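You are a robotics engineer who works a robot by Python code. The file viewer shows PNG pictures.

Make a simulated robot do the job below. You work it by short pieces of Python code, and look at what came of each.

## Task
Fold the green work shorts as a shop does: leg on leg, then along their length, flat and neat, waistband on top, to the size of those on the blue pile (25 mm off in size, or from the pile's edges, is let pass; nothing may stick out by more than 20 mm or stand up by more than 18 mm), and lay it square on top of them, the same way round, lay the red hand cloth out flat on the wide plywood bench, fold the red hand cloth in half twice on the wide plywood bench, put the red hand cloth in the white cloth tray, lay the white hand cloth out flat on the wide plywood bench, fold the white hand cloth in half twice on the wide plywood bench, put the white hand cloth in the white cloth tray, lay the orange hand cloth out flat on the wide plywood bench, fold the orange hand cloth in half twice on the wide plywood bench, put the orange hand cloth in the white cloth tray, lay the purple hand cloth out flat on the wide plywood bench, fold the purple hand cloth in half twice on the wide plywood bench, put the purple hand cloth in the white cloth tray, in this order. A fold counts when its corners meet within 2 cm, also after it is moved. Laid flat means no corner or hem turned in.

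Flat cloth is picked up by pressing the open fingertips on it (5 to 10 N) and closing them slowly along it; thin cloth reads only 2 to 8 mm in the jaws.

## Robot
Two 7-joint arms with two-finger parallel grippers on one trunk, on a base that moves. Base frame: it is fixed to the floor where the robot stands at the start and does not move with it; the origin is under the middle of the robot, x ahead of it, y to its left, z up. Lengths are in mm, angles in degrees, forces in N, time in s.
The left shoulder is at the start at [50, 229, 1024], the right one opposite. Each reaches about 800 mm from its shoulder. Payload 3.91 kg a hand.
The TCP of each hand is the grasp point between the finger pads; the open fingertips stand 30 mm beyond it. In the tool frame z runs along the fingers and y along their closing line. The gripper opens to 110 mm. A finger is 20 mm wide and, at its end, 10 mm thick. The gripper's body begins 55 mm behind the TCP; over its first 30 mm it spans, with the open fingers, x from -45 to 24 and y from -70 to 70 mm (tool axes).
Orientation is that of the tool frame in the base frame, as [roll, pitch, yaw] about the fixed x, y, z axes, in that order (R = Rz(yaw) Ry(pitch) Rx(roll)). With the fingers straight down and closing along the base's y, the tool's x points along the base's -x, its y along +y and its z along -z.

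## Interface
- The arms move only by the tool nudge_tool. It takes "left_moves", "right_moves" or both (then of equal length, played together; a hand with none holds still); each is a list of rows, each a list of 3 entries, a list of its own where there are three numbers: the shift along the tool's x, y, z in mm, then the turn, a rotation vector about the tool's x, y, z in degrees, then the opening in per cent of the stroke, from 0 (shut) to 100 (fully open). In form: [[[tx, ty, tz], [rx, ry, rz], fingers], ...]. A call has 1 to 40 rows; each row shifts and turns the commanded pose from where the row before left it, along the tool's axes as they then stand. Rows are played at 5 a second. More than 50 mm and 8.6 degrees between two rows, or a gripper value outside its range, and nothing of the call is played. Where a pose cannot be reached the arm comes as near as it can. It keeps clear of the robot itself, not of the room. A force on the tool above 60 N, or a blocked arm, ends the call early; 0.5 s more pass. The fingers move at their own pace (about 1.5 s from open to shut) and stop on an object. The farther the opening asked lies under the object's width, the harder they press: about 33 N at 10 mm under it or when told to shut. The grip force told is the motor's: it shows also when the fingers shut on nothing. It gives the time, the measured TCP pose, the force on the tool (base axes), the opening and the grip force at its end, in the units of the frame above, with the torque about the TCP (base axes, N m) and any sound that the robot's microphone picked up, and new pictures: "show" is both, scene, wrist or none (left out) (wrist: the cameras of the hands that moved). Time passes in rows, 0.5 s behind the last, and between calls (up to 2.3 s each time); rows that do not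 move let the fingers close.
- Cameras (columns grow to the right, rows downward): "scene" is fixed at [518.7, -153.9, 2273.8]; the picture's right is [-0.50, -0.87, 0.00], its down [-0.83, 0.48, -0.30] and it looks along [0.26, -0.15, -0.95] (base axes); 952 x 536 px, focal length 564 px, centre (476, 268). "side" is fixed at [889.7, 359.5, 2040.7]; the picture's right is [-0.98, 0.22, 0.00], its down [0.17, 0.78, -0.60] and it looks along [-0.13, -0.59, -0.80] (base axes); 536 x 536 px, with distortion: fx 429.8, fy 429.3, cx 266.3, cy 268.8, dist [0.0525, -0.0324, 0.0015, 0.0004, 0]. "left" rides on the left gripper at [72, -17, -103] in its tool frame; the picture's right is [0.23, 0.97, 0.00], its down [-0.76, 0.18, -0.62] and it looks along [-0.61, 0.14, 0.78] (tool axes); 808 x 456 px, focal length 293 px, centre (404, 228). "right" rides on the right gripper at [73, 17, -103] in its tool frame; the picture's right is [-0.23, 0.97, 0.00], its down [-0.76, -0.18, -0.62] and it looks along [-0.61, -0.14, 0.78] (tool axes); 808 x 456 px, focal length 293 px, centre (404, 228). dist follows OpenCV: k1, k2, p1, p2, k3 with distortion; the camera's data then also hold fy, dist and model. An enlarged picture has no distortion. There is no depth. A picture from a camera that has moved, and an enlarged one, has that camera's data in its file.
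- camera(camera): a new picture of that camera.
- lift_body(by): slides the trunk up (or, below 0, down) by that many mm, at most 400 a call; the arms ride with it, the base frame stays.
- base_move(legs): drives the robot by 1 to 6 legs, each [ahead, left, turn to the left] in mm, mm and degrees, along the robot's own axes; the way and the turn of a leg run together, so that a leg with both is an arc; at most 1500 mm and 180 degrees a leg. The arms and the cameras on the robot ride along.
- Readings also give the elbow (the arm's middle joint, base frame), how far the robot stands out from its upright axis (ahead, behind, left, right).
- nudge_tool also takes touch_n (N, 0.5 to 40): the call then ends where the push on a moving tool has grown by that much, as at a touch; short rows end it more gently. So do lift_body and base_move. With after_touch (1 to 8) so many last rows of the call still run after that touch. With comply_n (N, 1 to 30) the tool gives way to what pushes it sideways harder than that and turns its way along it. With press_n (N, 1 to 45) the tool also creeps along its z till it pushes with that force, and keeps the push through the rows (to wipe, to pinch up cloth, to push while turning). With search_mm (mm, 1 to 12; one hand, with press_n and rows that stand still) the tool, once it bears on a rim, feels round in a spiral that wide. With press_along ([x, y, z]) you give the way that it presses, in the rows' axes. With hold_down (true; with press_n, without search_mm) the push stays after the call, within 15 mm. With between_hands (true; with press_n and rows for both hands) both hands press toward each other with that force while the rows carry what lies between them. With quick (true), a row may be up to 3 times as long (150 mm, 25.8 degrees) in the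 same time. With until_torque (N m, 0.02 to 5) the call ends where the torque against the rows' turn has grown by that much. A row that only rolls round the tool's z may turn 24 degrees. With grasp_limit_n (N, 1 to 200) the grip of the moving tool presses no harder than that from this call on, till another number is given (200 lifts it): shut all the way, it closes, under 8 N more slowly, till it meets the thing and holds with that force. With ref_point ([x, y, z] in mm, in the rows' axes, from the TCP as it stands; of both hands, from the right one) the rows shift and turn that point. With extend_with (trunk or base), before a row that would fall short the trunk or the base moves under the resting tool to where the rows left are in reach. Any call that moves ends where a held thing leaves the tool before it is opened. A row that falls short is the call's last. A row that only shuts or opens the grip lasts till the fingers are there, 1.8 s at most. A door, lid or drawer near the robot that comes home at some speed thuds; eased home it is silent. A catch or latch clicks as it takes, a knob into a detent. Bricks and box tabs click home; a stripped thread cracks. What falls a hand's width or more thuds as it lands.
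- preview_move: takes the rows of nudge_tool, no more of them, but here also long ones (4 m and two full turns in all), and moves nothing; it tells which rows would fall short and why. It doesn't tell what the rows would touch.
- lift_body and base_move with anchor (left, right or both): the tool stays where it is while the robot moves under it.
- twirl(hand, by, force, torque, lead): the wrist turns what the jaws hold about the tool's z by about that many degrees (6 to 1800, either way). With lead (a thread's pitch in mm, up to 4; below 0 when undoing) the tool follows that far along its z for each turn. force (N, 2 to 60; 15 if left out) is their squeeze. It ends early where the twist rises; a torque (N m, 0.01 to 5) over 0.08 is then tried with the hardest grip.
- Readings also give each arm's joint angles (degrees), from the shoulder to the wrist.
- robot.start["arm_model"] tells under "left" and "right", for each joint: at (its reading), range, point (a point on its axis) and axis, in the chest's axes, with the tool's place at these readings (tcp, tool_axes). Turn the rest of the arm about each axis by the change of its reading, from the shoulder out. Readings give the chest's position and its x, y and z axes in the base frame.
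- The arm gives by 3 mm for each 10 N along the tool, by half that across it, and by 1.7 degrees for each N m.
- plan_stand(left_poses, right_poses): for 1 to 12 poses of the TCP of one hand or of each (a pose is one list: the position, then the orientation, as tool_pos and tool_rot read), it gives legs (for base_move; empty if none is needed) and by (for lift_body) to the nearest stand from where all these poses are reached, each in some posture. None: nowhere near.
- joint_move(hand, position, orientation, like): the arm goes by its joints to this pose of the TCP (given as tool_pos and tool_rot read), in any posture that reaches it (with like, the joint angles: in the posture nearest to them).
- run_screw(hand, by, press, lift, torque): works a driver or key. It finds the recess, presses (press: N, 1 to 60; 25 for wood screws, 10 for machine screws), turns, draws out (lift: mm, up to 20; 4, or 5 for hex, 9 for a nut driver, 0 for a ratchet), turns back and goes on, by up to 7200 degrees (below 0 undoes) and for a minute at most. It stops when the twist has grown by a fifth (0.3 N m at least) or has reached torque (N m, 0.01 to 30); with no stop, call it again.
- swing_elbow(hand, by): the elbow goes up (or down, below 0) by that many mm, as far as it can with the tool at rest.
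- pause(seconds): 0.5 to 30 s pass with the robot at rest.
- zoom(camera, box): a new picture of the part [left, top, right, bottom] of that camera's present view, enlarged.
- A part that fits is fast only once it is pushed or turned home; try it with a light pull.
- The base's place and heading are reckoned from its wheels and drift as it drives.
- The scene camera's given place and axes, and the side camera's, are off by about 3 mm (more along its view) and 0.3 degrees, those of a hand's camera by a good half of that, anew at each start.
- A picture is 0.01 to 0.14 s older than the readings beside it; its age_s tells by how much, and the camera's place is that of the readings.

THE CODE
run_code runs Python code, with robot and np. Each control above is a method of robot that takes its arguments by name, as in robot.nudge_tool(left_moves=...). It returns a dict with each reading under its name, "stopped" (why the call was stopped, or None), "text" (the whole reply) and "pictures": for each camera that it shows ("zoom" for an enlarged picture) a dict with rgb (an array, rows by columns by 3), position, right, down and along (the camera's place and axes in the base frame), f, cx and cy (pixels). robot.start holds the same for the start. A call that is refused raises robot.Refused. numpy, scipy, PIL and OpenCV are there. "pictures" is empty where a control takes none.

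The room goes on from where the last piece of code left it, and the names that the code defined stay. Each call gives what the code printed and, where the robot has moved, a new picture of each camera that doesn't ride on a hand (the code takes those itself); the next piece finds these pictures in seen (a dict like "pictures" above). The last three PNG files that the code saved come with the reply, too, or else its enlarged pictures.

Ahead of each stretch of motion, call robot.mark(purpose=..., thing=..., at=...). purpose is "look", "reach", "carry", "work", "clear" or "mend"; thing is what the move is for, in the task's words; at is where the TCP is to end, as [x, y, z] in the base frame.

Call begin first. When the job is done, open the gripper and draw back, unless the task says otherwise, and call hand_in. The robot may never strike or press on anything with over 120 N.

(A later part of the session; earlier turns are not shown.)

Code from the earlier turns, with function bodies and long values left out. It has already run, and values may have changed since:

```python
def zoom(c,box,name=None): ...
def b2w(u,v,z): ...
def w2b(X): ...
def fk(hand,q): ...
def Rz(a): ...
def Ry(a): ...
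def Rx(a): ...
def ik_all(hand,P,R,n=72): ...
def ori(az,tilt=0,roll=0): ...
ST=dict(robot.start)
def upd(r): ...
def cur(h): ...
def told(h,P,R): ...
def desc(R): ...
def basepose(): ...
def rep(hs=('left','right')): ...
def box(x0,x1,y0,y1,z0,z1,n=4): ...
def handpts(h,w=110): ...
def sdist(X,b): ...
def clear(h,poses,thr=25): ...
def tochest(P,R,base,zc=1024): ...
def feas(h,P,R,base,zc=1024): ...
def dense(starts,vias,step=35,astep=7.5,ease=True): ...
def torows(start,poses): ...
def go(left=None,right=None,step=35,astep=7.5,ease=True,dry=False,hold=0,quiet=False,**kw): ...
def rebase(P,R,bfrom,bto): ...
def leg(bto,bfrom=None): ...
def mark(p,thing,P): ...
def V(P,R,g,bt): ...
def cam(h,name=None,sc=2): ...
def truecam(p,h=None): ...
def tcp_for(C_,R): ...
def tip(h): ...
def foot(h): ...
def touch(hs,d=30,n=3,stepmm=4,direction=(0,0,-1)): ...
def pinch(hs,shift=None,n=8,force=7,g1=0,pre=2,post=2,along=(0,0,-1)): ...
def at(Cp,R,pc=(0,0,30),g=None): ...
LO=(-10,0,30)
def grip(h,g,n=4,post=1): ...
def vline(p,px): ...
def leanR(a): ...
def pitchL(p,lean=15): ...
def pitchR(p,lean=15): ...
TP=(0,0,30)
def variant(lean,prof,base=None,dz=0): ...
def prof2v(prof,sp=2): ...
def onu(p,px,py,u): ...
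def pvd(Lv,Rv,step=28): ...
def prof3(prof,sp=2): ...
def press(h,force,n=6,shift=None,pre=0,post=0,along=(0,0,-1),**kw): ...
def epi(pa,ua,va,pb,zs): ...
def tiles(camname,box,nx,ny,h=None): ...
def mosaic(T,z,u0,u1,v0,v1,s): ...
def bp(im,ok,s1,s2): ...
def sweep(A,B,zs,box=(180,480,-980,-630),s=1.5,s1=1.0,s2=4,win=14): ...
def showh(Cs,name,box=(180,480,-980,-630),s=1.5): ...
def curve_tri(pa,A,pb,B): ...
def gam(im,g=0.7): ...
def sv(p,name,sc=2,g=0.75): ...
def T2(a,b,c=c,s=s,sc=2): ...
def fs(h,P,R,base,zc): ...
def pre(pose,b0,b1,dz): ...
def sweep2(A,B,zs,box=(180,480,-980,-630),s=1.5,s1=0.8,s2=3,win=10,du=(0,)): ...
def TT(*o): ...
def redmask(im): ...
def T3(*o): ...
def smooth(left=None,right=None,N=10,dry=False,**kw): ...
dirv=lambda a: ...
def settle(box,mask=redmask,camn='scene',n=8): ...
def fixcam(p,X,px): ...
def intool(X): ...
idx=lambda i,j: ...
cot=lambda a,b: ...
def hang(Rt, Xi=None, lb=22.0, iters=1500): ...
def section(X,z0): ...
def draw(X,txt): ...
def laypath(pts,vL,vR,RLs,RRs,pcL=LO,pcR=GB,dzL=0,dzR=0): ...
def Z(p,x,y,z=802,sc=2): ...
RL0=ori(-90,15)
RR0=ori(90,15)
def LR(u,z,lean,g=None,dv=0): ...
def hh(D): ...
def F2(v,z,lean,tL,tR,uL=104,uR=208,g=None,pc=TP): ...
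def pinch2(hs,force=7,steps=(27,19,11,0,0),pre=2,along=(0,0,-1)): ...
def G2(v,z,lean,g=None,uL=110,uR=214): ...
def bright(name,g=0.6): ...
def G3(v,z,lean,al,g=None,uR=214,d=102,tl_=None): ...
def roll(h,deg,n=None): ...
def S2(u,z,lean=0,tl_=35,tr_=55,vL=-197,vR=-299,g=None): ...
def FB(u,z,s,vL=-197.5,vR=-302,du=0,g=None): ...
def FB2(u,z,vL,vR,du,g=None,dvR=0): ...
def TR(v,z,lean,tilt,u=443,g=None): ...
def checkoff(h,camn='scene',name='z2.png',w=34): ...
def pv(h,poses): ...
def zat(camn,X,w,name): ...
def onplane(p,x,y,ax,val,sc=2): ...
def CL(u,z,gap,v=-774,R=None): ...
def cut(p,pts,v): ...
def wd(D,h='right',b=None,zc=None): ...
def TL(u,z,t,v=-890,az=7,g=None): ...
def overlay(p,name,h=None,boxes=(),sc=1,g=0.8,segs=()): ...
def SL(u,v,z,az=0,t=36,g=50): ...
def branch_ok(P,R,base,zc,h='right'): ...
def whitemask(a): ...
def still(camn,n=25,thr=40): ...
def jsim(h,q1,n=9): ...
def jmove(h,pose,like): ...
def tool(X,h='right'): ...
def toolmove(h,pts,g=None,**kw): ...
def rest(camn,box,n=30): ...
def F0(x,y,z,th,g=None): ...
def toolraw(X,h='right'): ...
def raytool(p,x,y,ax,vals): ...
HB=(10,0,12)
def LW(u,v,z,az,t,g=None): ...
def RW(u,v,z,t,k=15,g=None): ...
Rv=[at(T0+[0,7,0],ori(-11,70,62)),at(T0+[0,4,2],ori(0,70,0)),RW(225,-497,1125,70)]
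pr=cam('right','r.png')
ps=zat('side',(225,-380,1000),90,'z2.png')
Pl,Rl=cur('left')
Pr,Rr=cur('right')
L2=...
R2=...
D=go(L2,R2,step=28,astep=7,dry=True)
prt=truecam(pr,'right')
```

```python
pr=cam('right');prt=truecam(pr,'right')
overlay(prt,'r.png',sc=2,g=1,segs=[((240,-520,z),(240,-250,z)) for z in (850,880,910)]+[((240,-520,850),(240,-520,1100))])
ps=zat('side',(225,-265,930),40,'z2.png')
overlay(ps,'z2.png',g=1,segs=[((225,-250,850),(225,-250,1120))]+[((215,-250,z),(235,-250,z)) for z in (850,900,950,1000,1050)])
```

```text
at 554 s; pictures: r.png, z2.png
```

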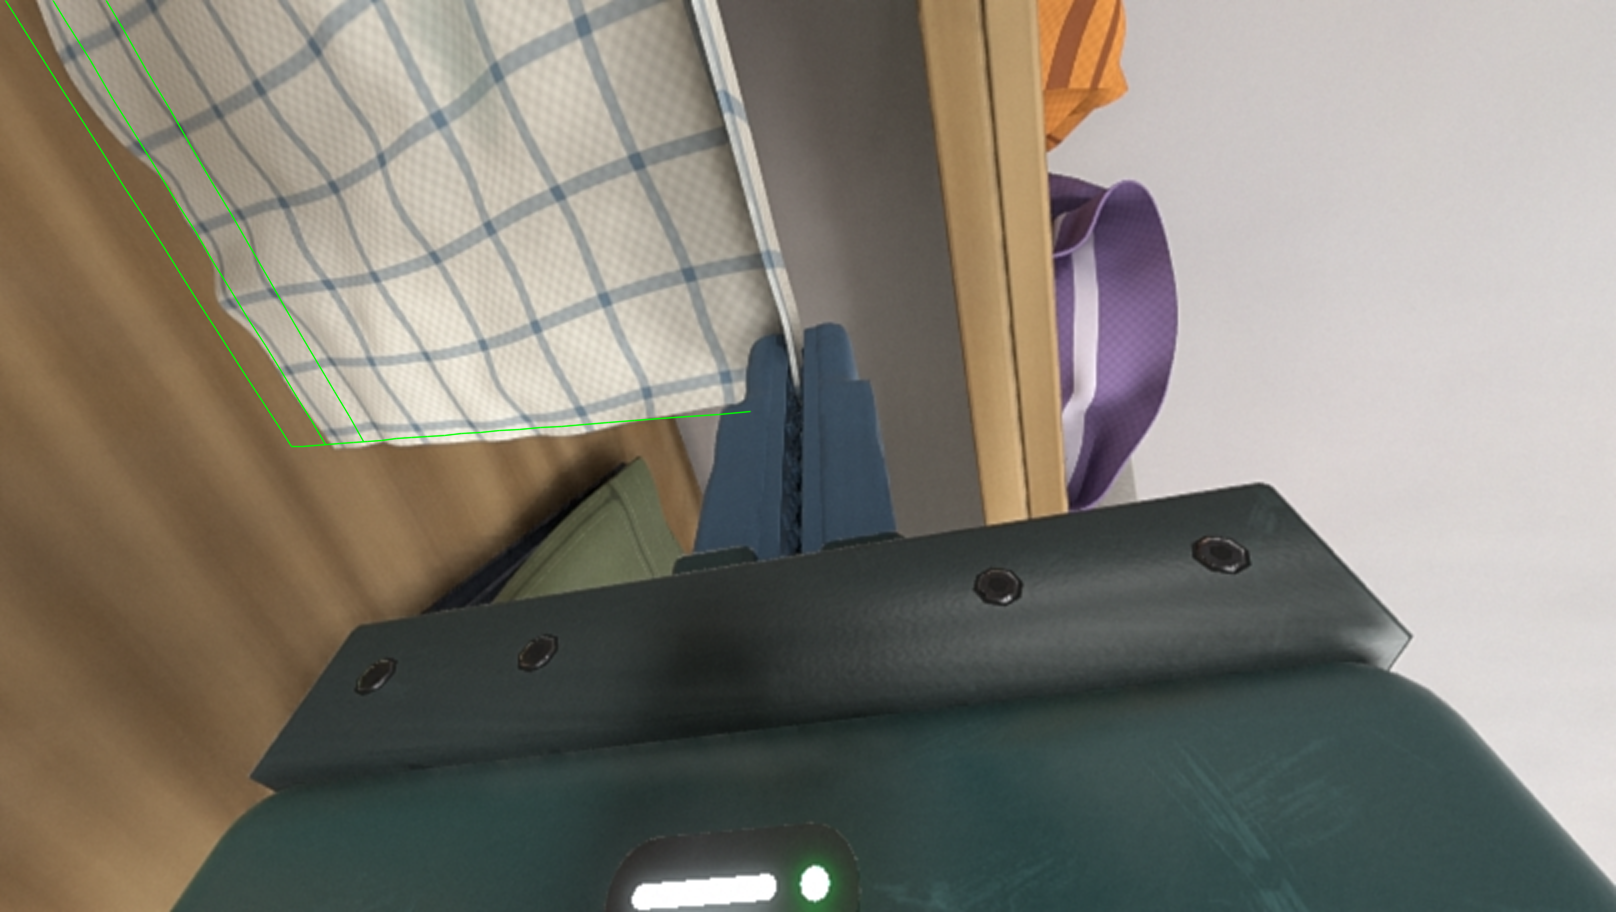

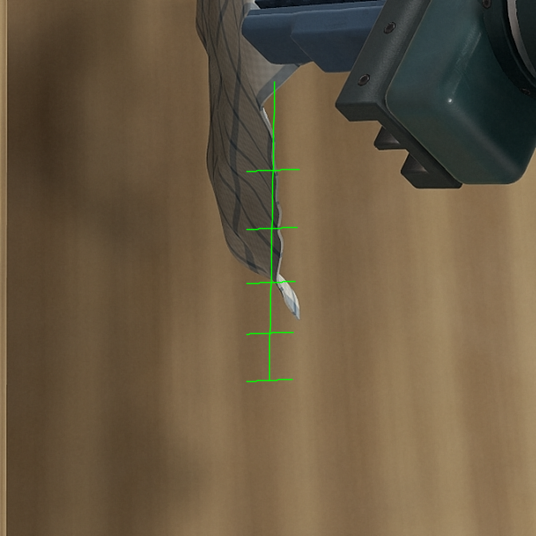

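```python
L2=[LW(275,-267,1085,-28,54),LW(334,-267,1053,-28,61),LW(312,-267,1040,-28,58),LW(272,-267,1022,-28,52),LW(190,-267,948,-28,43),LW(95,-267,853,-30,32),LW(56,-267,814,-30,27)]
R2=[RW(270,-497,1087,70),RW(322,-497,1056,70),RW(300,-497,1043,68),RW(260,-497,1026,64),RW(178,-497,953,56),RW(83,-497,862,48),RW(44,-497,829,44)]
D=go(L2,R2,step=26,astep=7,dry=True);print(wd(D,'left'),wd(D,'right'),hh(D))
```

```text
rows 21 {'left': {('body', 'shelf'): (15, 4), ('body', 'lip'): (15, 4), ('fing', 'bench'): (14, 20)}, 'right': {('body', 'shelf'): (22, 5), ('body', 'lip'): (22, 5), ('fing', 'bench'): (6, 20)}}
every row is in reach
[320, 328, 340, 357, 379, 388, 372, 356, 342, 329, 318, 309, 301, 294, 289, 285, 282, 281, 282, 284, 285] [259, 276, 296, 320, 346, 359, 340, 321, 304, 291, 281, 273, 266, 260, 257, 255, 254, 255, 257, 259, 260] [136, 135, 136, 137, 139, 140, 139, 137, 135, 134, 132, 130, 128, 127, 125, 124, 122, 121, 119, 117, 116]
at 554 s; pictures: scene, side
```

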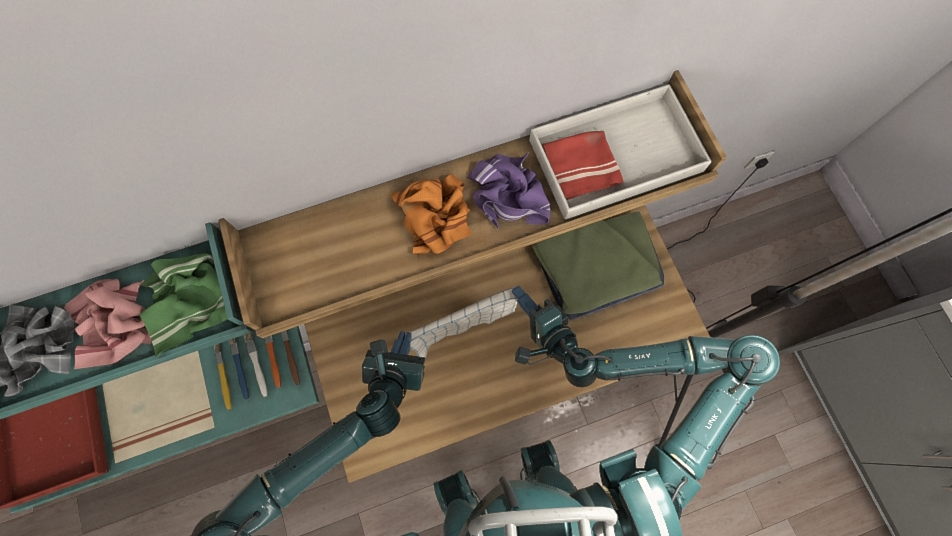

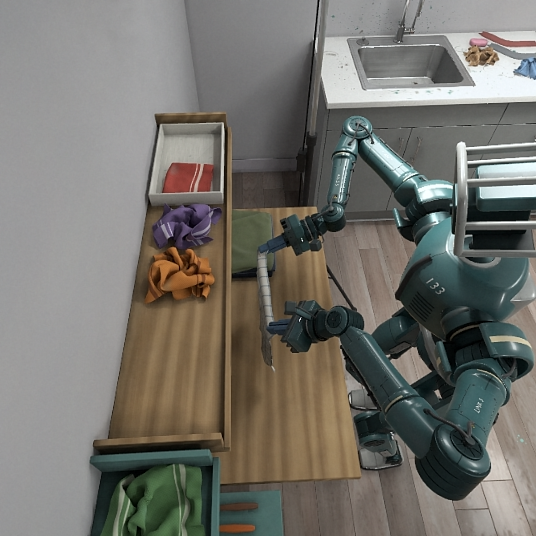

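```python
mark('work','white hand cloth',R2[-1][0])
go(L2,R2,step=26,astep=7)
ps=zat('side',(170,-380,800),75,'z2.png')
pc=zat('scene',(170,-380,800),110,'z1.png')
```

```text
{"left joints allow a turn about the tool's z of": [280.0, -140.0], "right joints allow a turn about the tool's z of": [360.0, -30.0]}
t 558.2 stopped None base [-261.7 -342.9    0.4] chest z 1199.3
  left [  50.4 -262.   845.5] [-28.9  26.8   0.8] w 2.0 gf 24.7 F [-0.5 -0.5 -1. ] q [  77.   40. -124.  134. -157.   65.   86.] elb [  26.   72. 1134.]
  right [  38.9 -509.7  834.7] [ 20.3  45.7 -75.4] w 2.0 gf 17.3 F [-0.1  0.3  0.4] q [  66.   52. -132.  136.  -19.  -70. -152.] elb [ -32. -808. 1105.]
at 558 s; pictures: scene, side, z2.png, z1.png
```

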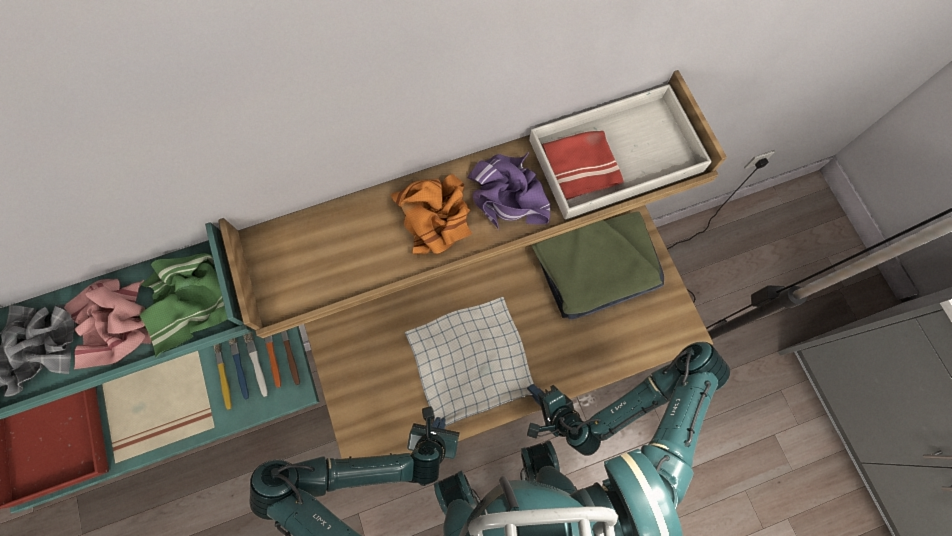

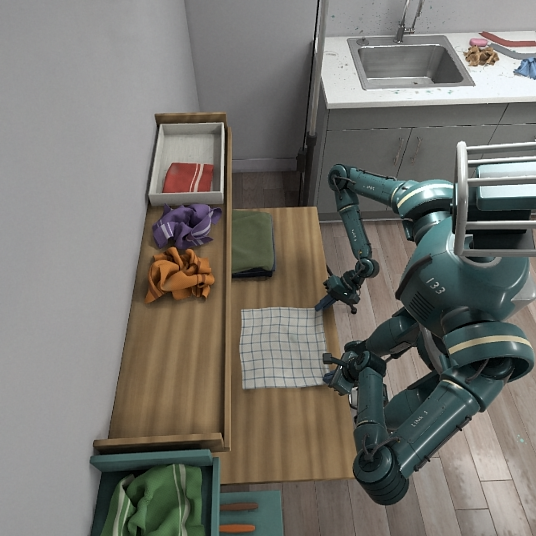

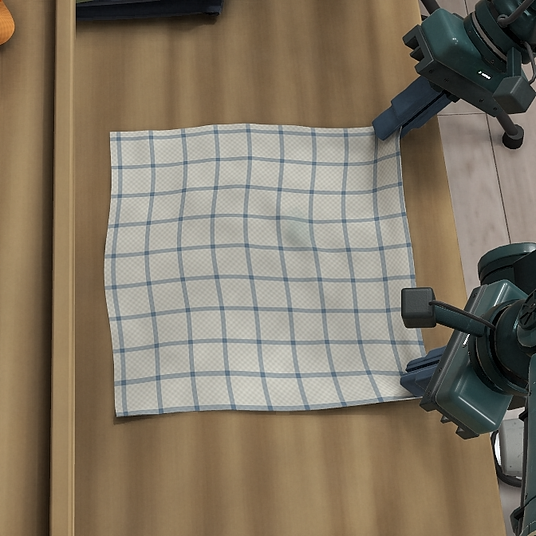

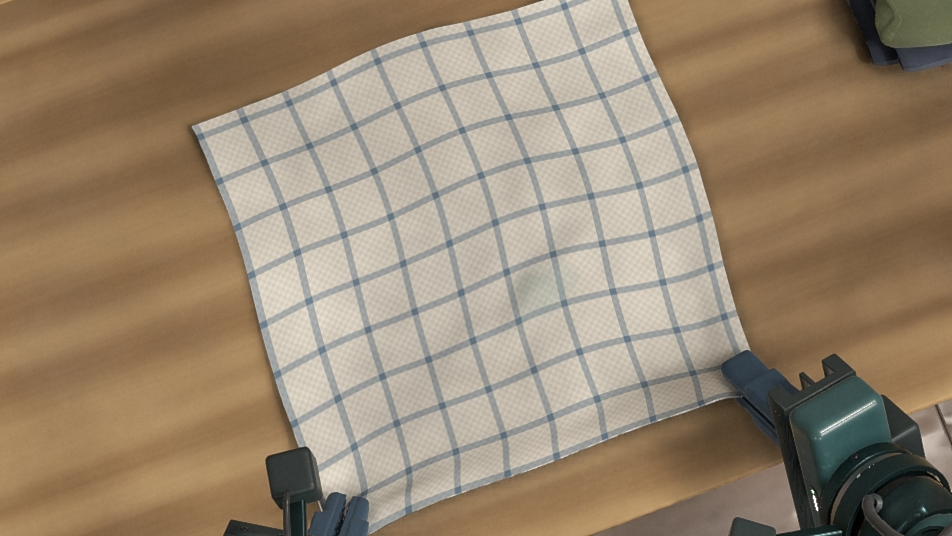

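```python
print('far L',Z(ps,116,417,802,1),'far R',Z(ps,109,132,802,1),'midL',Z(ps,275,411,802,1),'midR',Z(ps,262,124,802,1),Z(pc,193,127,802,1))
Pl,Rl=cur('left');Pr,Rr=cur('right')
vL,vR=-270,-510
Lv=[LW(53,-266,808,-29,27,0),LW(52,-266,811,-29,27,14),LW(46,-262,835,-31,26,20),LW(95,-258,880,-60,20,32),LW(160,-268,850,-90,15,36)]
Rv=[RW(41,-500,826,45,g=0),RW(40,-500,829,45,g=10),RW(10,-508,842,45,g=14),at((70,-520,895),ori(55,30,-40),TP,30),at((160,-508,850),ori(90,15),LO,36)]
D=go(Lv,Rv,step=[6,4,16,35,35],astep=8,dry=True);print(wd(D,'left'),wd(D,'right'),hh(D))
print(desc(RL0),desc(RR0))
```

```text
far L [ 306.9 -249.7  802. ] far R [ 309.4 -528.3  802. ] midL [ 174.1 -248.6  802. ] midR [ 164.8 -530.2  802. ] [ 309.4 -246.8  802. ]
rows 14 {'left': {('fing', 'bench'): (8, 1)}, 'right': {('fing', 'bench'): (3, 2)}}
right hand would fall short: row 6, 7, 8, 9 (row 6: joint 4 at its end (1 is at the shoulder); short by 5.0 mm and 2.0 degrees; another posture of the arm reaches the last pose; with extend_with the robot looks for a place from which the rows are in reach)
[286, 288, 284, 276, 267, 265, 271, 286, 306, 326, 350, 375, 401, 410] [263, 263, 259, 248, 237, 222, 212, 219, 244, 269, 301, 338, 378, 394] [117, 120, 120, 128, 138, 146, 160, 175, 182, 164, 141, 119, 100, 92]
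[-90.  15.   0.] [90. 15.  0.]
at 558 s; pictures: scene, side
```

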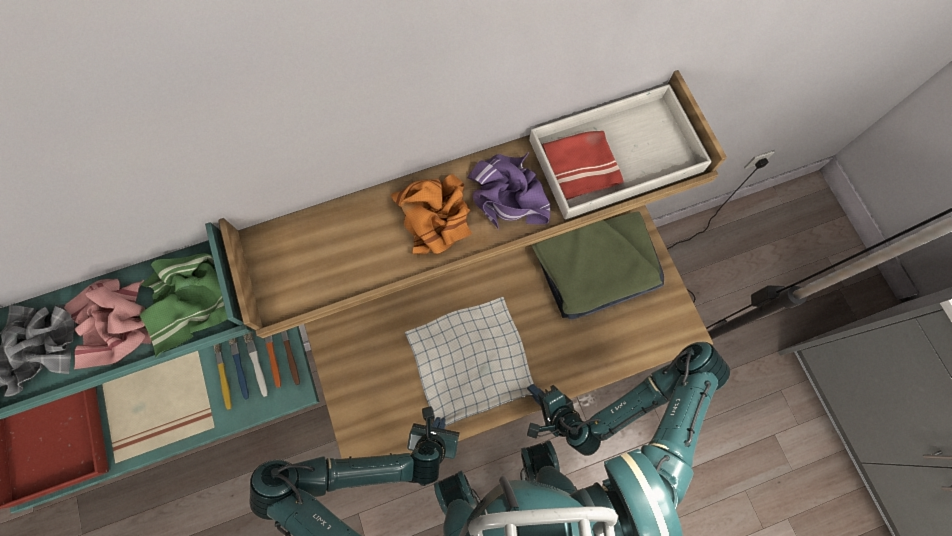

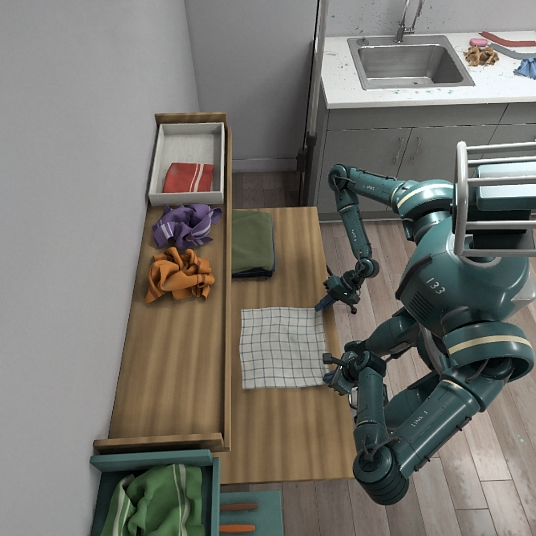

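```python
Lv=[LW(53,-266,808,-29,27,0),LW(53,-266,811,-29,27,14),LW(51,-260,836,-31,26,20),LW(100,-250,872,-60,20,32),LW(166,-256,848,-90,15,36)]
Rv=[RW(42,-499,826,45,g=0),RW(42,-500,829,45,g=10),RW(36,-538,834,43,g=14),at((100,-555,868),ori(55,26,-40),TP,30),at((166,-522,848),ori(90,15),LO,36)]
D=go(Lv,Rv,step=[5,2,16,35,35],astep=8,dry=True);print(wd(D,'left'),wd(D,'right'),hh(D))
```

```text
rows 15 {'left': {('fing', 'bench'): (8, 1)}, 'right': {('fing', 'bench'): (2, 2)}}
right hand would fall short: row 9, 10, 11, 14 (row 9: joint 3, 7 at its end (1 is at the shoulder); short by 5.0 mm and 1.0 degrees; another posture of the arm reaches the last pose; with extend_with the robot looks for a place from which the rows are in reach)
[285, 288, 287, 285, 279, 271, 267, 273, 288, 308, 329, 353, 378, 404, 414] [262, 264, 263, 260, 257, 254, 249, 247, 260, 286, 310, 334, 361, 389, 400] [117, 118, 119, 120, 137, 158, 172, 189, 205, 206, 193, 174, 151, 127, 118]
at 558 s; pictures: scene, side
```

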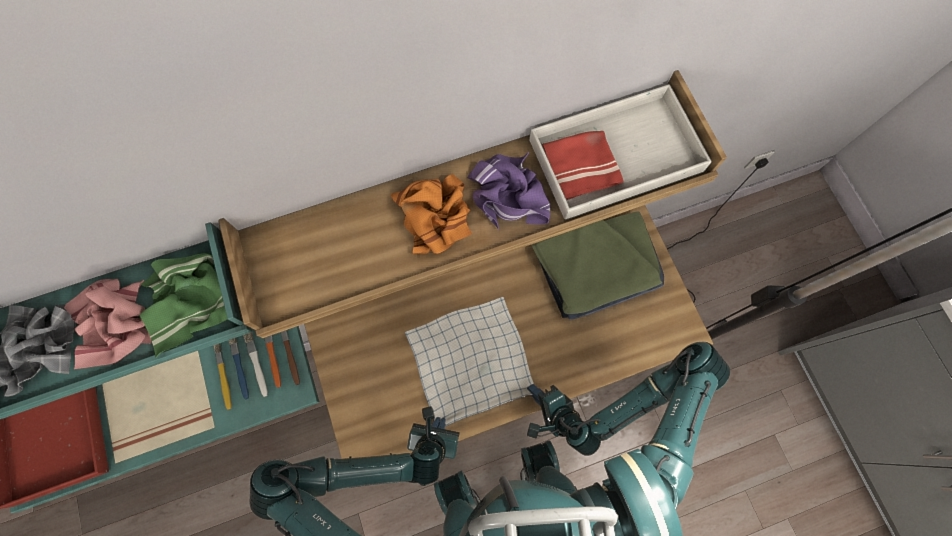

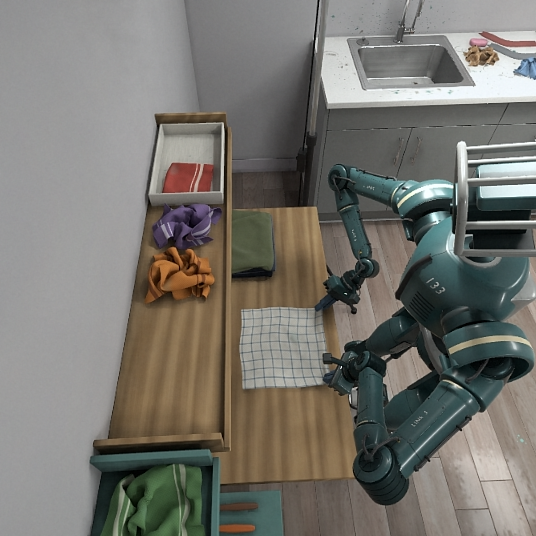

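```python
def sols(h,pose,n=18,b=None,zc=None):
    b=basepose() if b is None else b;zc=ST['chest position'][2] if zc is None else zc
    P,R,_=pose;Pc,Rc_=tochest(P,R,b,zc)
    for sw,q,e,_ in ik_all(h,Pc,Rc_,n):
        if -10<=sw<=140: print('  ',int(sw),q.round(),(Rz(b[2])@e+[b[0],b[1],zc]).round())
for nm,p in [('exit',Rv[2]),('mid',Rv[3]),('hover',Rv[4]),('top',at((258,-520,943),Ry(-12)@ori(90,15))),('end',at((98,-520,810),Ry(-30)@ori(90,15)))]:
    print(nm);sols('right',p)
```

```text
exit
   0 [-38.  -9.  11. 138.  27. -63.  66.] [-386. -528.  947.]
   0 [ -38.   -9.   11.  138. -153.   63. -114.] [-386. -528.  947.]
   20 [-41.   9.   3. 138.  23. -55.  86.] [-394. -624.  955.]
   20 [ -41.    9.    3.  138. -157.   55.  -94.] [-394. -624.  955.]
   40 [-41.  28.  -5. 138.  15. -48. 109.] [-373. -715.  977.]
   60 [-37.  46. -15. 138.   4. -45. 134.] [-324. -791. 1012.]
   80 [-24.  63. -33. 138.  -9. -46. 161.] [-254. -842. 1054.]
   80 [156. 117. 147. 138.  -9. -46. 161.] [-254. -842. 1054.]
   100 [ 18.  74. -81. 138. 161.  50.   6.] [-172. -863. 1099.]
   120 [  71.   67. -138.  138.  -25.  -58. -152.] [ -86. -850. 1141.]
   120 [  71.   67. -138.  138.  155.   58.   28.] [ -86. -850. 1141.]
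mid
   20 [  -3.   18.    6.  130.   41. -107.  103.] [-206. -667.  904.]
   20 [  -3.   18.    6.  130. -139.  107.  -77.] [-206. -667.  904.]
   40 [ -4.  35.  -3. 130.  52. -93. 116.] [-205. -750.  945.]
   40 [  -4.   35.   -3.  130. -128.   93.  -64.] [-205. -750.  945.]
   60 [  0.  53. -15. 130.  59. -78. 126.] [-188. -816. 1009.]
   60 [   0.   53.  -15.  130. -121.   78.  -54.] [-188. -816. 1009.]
   80 [ 17.  69. -39. 130.  63. -62. 136.] [-157. -856. 1086.]
   80 [  17.   69.  -39.  130. -117.   62.  -44.] [-157. -856. 1086.]
   100 [  75.   75. -104.  130.   65.  -45.  145.] [-116. -866. 1169.]
   100 [  75.   75. -104.  130. -115.   45.  -35.] [-116. -866. 1169.]
   120 [-64. 116.  28. 130.  63. -29. 159.] [ -70. -845. 1247.]
   120 [ -64.  116.   28.  130. -117.   29.  -21.] [ -70. -845. 1247.]
   140 [ -54.  133.   11.  130.   41.  -14. -170.] [ -24. -794. 1311.]
   140 [ -54.  133.   11.  130. -139.   14.   10.] [ -24. -794. 1311.]
hover
   40 [  26.   30.  -27.  106.   54. -104.  129.] [ -74. -719.  962.]
   40 [  26.   30.  -27.  106. -126.  104.  -51.] [ -74. -719.  962.]
   60 [ 38.  43. -47. 106.  66. -90. 137.] [ -53. -771. 1020.]
   60 [  38.   43.  -47.  106. -114.   90.  -43.] [ -53. -771. 1020.]
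   80 [ 58.  51. -74. 106.  77. -74. 142.] [ -27. -798. 1091.]
   80 [  58.   51.  -74.  106. -103.   74.  -38.] [ -27. -798. 1091.]
   100 [  83.   51. -106.  106.   88.  -58.  144.] [   0. -798. 1166.]
   100 [  83.   51. -106.  106.  -92.   58.  -36.] [   0. -798. 1166.]
   120 [ 102.   43. -133.  106.  101.  -42.  142.] [  26. -770. 1237.]
   120 [ 102.   43. -133.  106.  -79.   42.  -38.] [  26. -770. 1237.]
top
   20 [  37.   16.  -13.   99.   38. -114.  114.] [ -15. -649.  970.]
   20 [  37.   16.  -13.   99. -142.  114.  -66.] [ -15. -649.  970.]
   40 [  42.   30.  -28.   99.   54. -103.  125.] [ -12. -715. 1008.]
   40 [  42.   30.  -28.   99. -126.  103.  -55.] [ -12. -715. 1008.]
   60 [ 53.  41. -48.  99.  68. -89. 133.] [  -6. -764. 1066.]
   60 [  53.   41.  -48.   99. -112.   89.  -47.] [  -6. -764. 1066.]
   80 [ 72.  49. -75.  99.  80. -74. 137.] [   2. -790. 1137.]
   80 [  72.   49.  -75.   99. -100.   74.  -43.] [   2. -790. 1137.]
   100 [  95.   49. -105.   99.   92.  -59.  138.] [  11. -790. 1212.]
   100 [  95.   49. -105.   99.  -88.   59.  -42.] [  11. -790. 1212.]
   120 [ 113.   41. -132.   99.  107.  -44.  135.] [  19. -764. 1283.]
   120 [ 113.   41. -132.   99.  -73.   44.  -45.] [  19. -764. 1283.]
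end
   0 [-19.  -1.   2. 131.  16. -83.  87.] [-294. -569.  900.]
   20 [-18.  17.  -7. 131.  20. -77. 104.] [-285. -662.  912.]
   20 [ -18.   17.   -7.  131. -160.   77.  -76.] [-285. -662.  912.]
   40 [-14.  35. -18. 131.  23. -70. 122.] [-253. -744.  944.]
   40 [ -14.   35.  -18.  131. -157.   70.  -58.] [-253. -744.  944.]
   60 [ -3.  51. -34. 131.  23. -63. 141.] [-204. -805.  995.]
   60 [  -3.   51.  -34.  131. -157.   63.  -39.] [-204. -805.  995.]
   80 [ 22.  63. -64. 131.  21. -56. 161.] [-142. -839. 1056.]
   80 [  22.   63.  -64.  131. -159.   56.  -19.] [-142. -839. 1056.]
   120 [  90.   53. -143.  131.    6.  -47. -153.] [ -12. -810. 1184.]
at 558 s; pictures: none, as the robot has not moved
```

```python
RR0=ori(90,15,180);LOr=(10,0,30)
Lv=[LW(53,-266,808,-29,27,0),LW(53,-266,811,-29,27,14),LW(51,-260,836,-31,26,20),LW(100,-250,872,-60,20,32),LW(166,-256,848,-90,15,36)]
Rv=[RW(42,-499,826,45,g=0),RW(42,-500,829,45,g=10),RW(37,-538,834,43,g=14),at((110,-556,866),ori(30,28,25),TP,30),at((166,-522,848),RR0,LOr,36)]
D=go(Lv,Rv,step=[5,2,16,35,35],astep=8.4,dry=True);print(wd(D,'left'),wd(D,'right'),hh(D))
sols('right',Rv[3])
```

```text
rows 30 {'left': {('fing', 'bench'): (8, 1)}, 'right': {('fing', 'bench'): (2, 2)}}
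every row is in reach
[286, 288, 287, 284, 276, 268, 266, 265, 266, 269, 272, 277, 283, 289, 296, 304, 311, 319, 326, 333, 341, 349, 357, 365, 374, 383, 392, 401, 410, 414] [262, 264, 262, 260, 256, 254, 249, 245, 241, 239, 238, 239, 242, 247, 253, 261, 269, 276, 284, 293, 303, 313, 325, 336, 348, 361, 373, 385, 396, 400] [117, 119, 119, 122, 143, 163, 169, 171, 176, 186, 199, 206, 203, 204, 208, 214, 213, 209, 207, 199, 186, 175, 167, 163, 162, 159, 150, 144, 141, 140]
   0 [  -6.   -1.    9.  135. -162.  105.   -6.] [-224. -569.  889.]
   20 [  -8.   17.    1.  135.   28.  -98. -168.] [-230. -663.  903.]
   20 [  -8.   17.    1.  135. -152.   98.   12.] [-230. -663.  903.]
   40 [  -7.   35.   -8.  135.   36.  -88. -152.] [-218. -748.  944.]
   40 [  -7.   35.   -8.  135. -144.   88.   28.] [-218. -748.  944.]
   60 [  -0.   53.  -21.  135.   41.  -76. -138.] [-191. -814. 1006.]
   60 [  -0.   53.  -21.  135. -139.   76.   42.] [-191. -814. 1006.]
   80 [  20.   68.  -47.  135.   43.  -63. -123.] [-151. -854. 1083.]
   80 [  20.   68.  -47.  135. -137.   63.   57.] [-151. -854. 1083.]
   100 [  75.   73. -108.  135.   41.  -51. -106.] [-103. -861. 1165.]
   100 [  75.   73. -108.  135. -139.   51.   74.] [-103. -861. 1165.]
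   140 [-58. 136.  13. 135.  16. -31. -56.] [  -7. -781. 1304.]
at 558 s; pictures: scene, side
```

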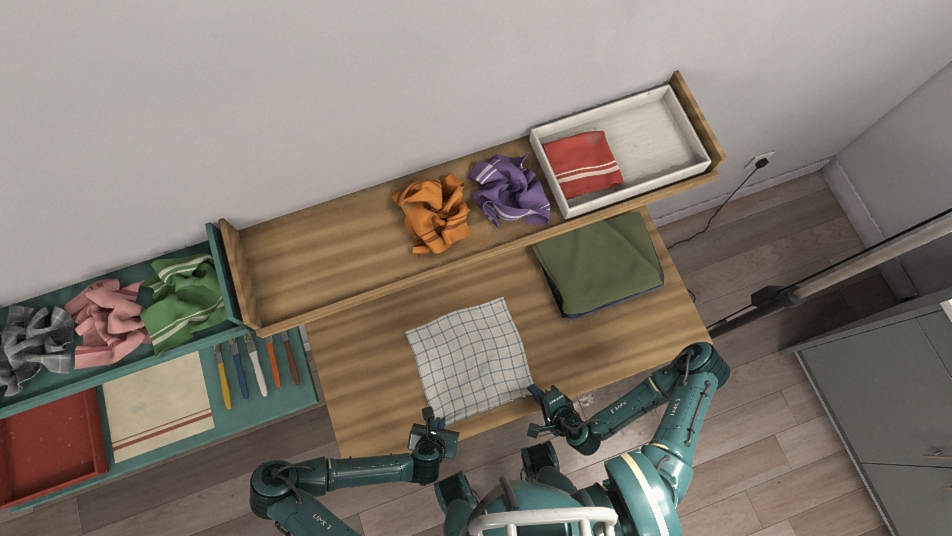

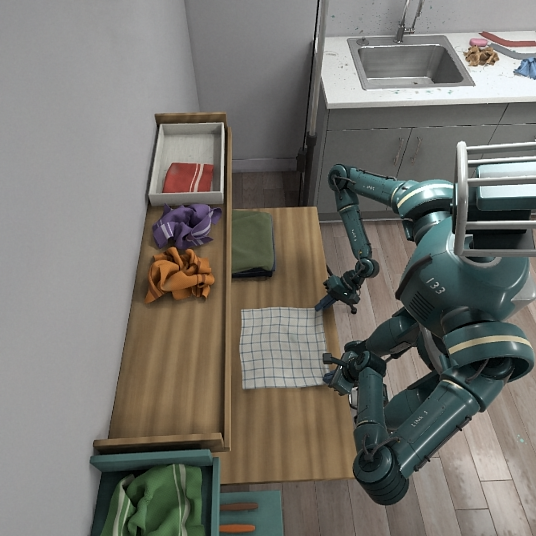

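```python
mark('clear','white hand cloth',Rv[2][0])
go(Lv[:2],Rv[:2],step=[5,2],astep=8.4,quiet=True)
print(ST['left_gripper_width'],ST['right_gripper_width'],ST['right_contact_force'])
mark('reach','white hand cloth',Rv[-1][0])
go(Lv[2:],Rv[2:],step=[16,35,35],astep=8.4)
ps=zat('side',(170,-390,800),75,'z2.png')
pc=zat('scene',(170,-390,800),130,'z1.png')
pr=cam('right','r.png')
```

```text
{"left joints allow a turn about the tool's z of": [280.0, -130.0], "right joints allow a turn about the tool's z of": [360.0, -30.0]}
15.8 11.1 [-0.4, 0.1, 0.2]
{"left joints allow a turn about the tool's z of": [140.0, -200.0], "right joints allow a turn about the tool's z of": [210.0, -130.0]}
t 565.6 stopped None base [-261.7 -342.9    0.4] chest z 1198.9
  left [ 165.6 -258.   879.8] [-90.   14.9   0. ] w 38.8 gf 0.1 F [-0.2  0.5 -0.6] q [  95.   35. -122.  104.  -86.   47.  -25.] elb [  51.   47. 1212.]
  right [ 165.9 -519.8  880.4] [ 90.1  14.7 180. ] w 40.4 gf 0.0 F [-0.  -0.3  0. ] q [ 73.  49. -93. 105.  83. -65. -35.] elb [  -5. -795. 1134.]
at 566 s; pictures: scene, side, z2.png, z1.png, r.png
```

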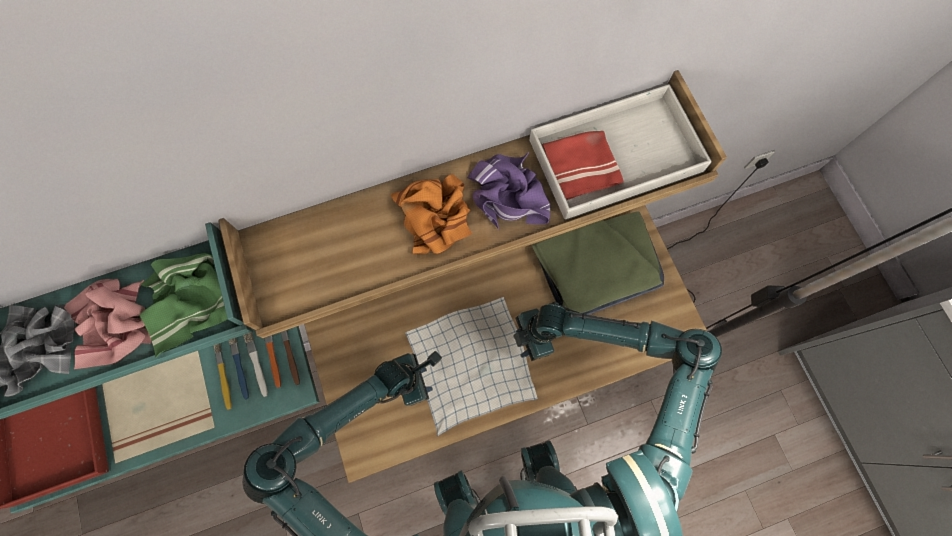

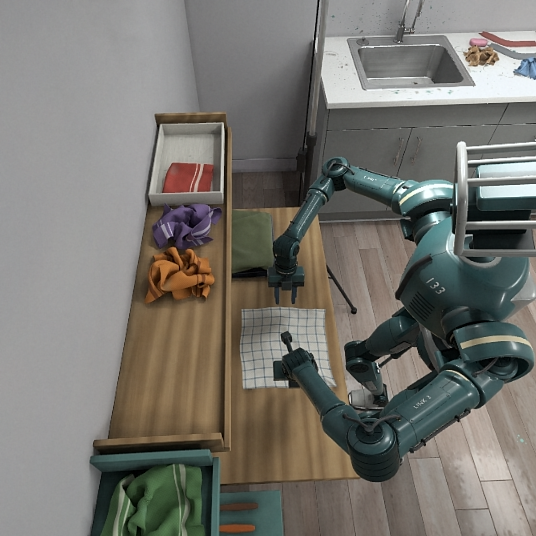

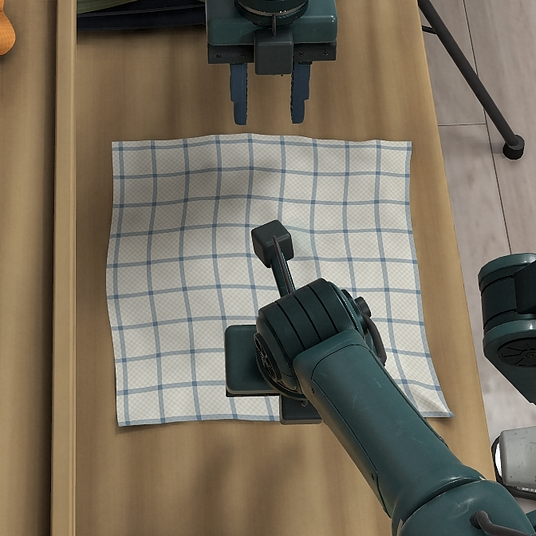

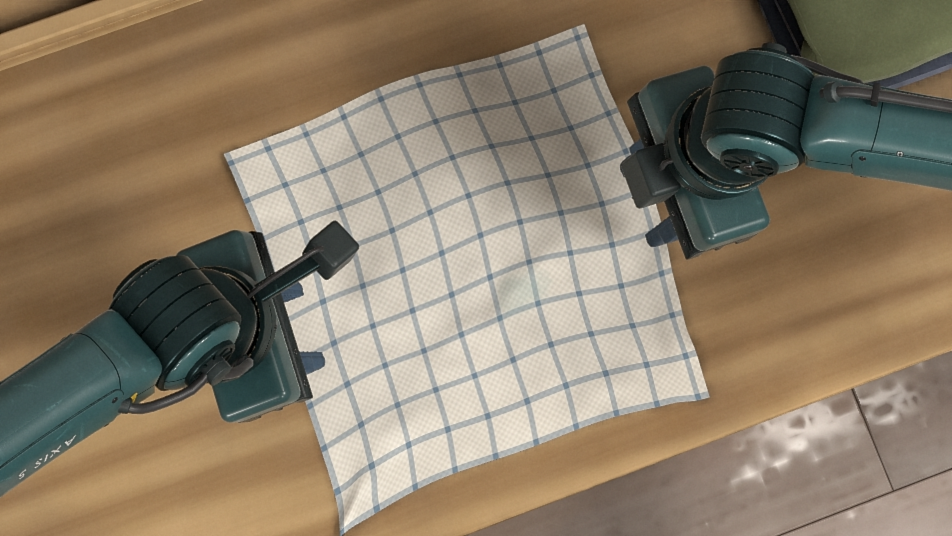

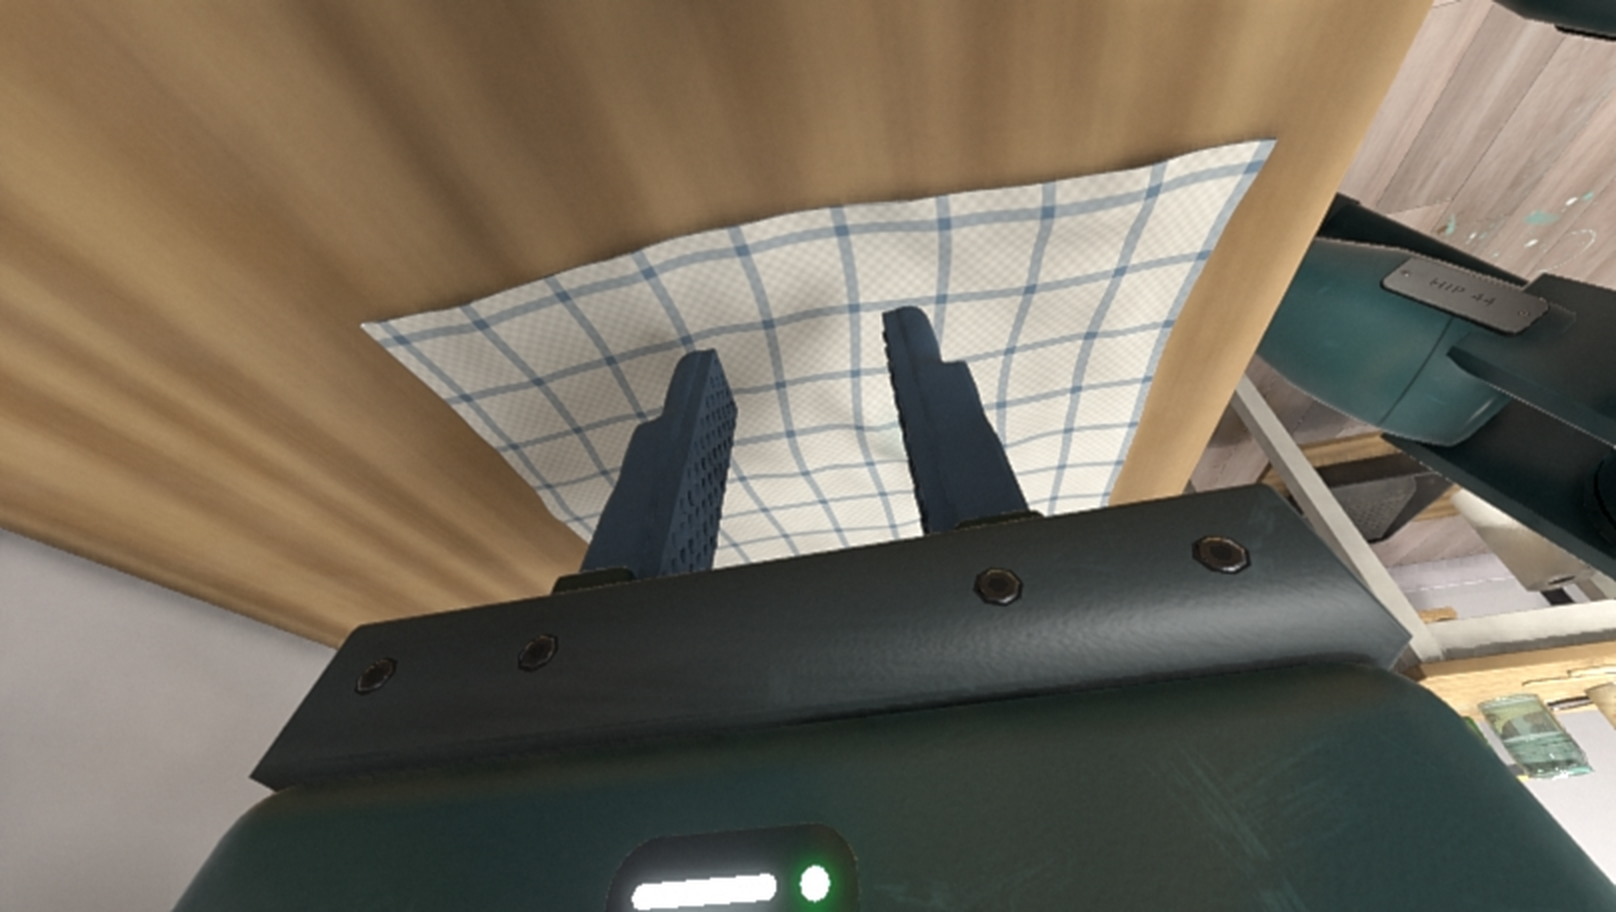

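```python
pzA=zat('side',(35,-265,800),16,'z2.png')
pl=cam('left','l.png')
print('FL',T3((ps,118,426,1),(pc,223,153,1)))
print('FR',T3((ps,112,141,1),(pc,584,24,1)))
print('NR',T3((ps,412,141,1),(pc,709,398,1)))
print('NL',T3((ps,453,417,1),(pc,341,535,1)))
prt=truecam(pr,'right')
print('right cam: FR',Z(prt,361,324),'NR',Z(prt,1277,140),'stripe4',Z(prt,737,227),'stripe5',Z(prt,838,207))
print('side: stripes',Z(ps,250,134,802,1),Z(ps,282,135,802,1))
checkoff('right','side','z1.png',16);
```

```text
FL (array([ 306.4, -247. ,  812.9]), [1.0, 1.0])
FR (array([ 307.5, -524.1,  811.6]), [0.5, 0.5])
NR (array([  27.9, -509.6,  814. ]), [1.1, 1.1])
NL (array([  29.2, -241.2,  814. ]), [1.4, 1.4])
right cam: FR [ 313.1 -521.   802. ] NR [  28.6 -510.7  802. ] stripe4 [ 181.6 -523.2  802. ] stripe5 [ 151.1 -521.9  802. ]
side: stripes [ 176.8 -531.4  802. ] [ 146.6 -528.9  802. ]
at 566 s; pictures: z2.png, l.png, z1.png
```

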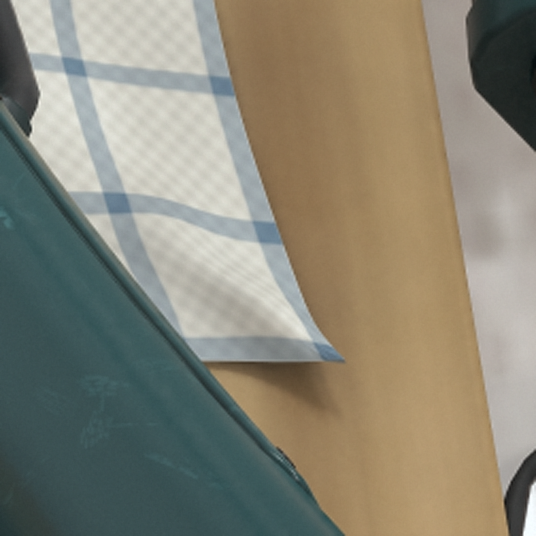

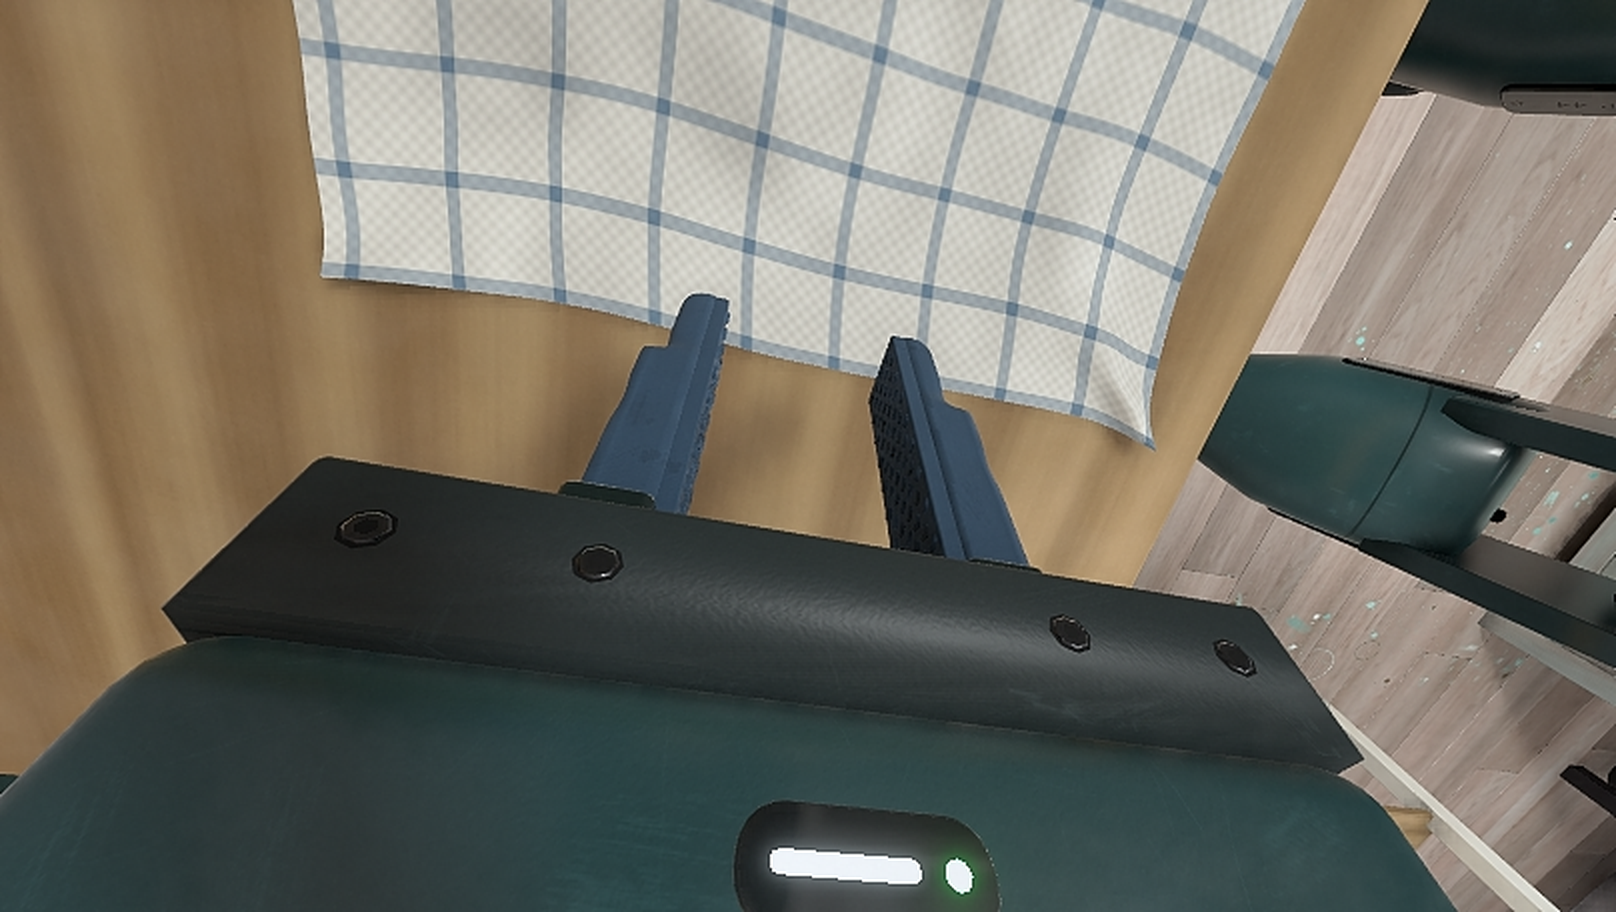

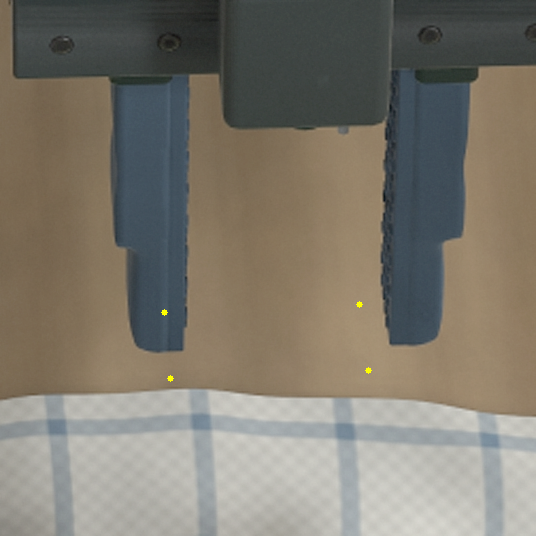

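```python
plt_=truecam(pl,'left')
print('left cam: FL',Z(plt_,322,275),'NL',Z(plt_,1155,450,808),'s5',Z(plt_,747,349),'s6',Z(plt_,834,368))
s5,s6=Z(plt_,747,349),Z(plt_,834,368);ML=s5+0.45*(s6-s5);print(ML)
Lg=at((ML[0],ML[1]-10,807),RL0,LO,36);Rg=at((169,-512.5,807),RR0,LOr,36)
D=go([Lg],[Rg],step=15,dry=True)
```

```text
left cam: FL [ 311.7 -249.4  802. ] NL [  27.8 -249.3  808. ] s5 [ 180.3 -253.8  802. ] s6 [ 150.  -253.5  802. ]
[ 166.7 -253.7  802. ]
rows 4 {'left': {('fing', 'bench'): (7, 3)}, 'right': {('fing', 'bench'): (7, 3)}}
every row is in reach
at 566 s; pictures: scene, side
```

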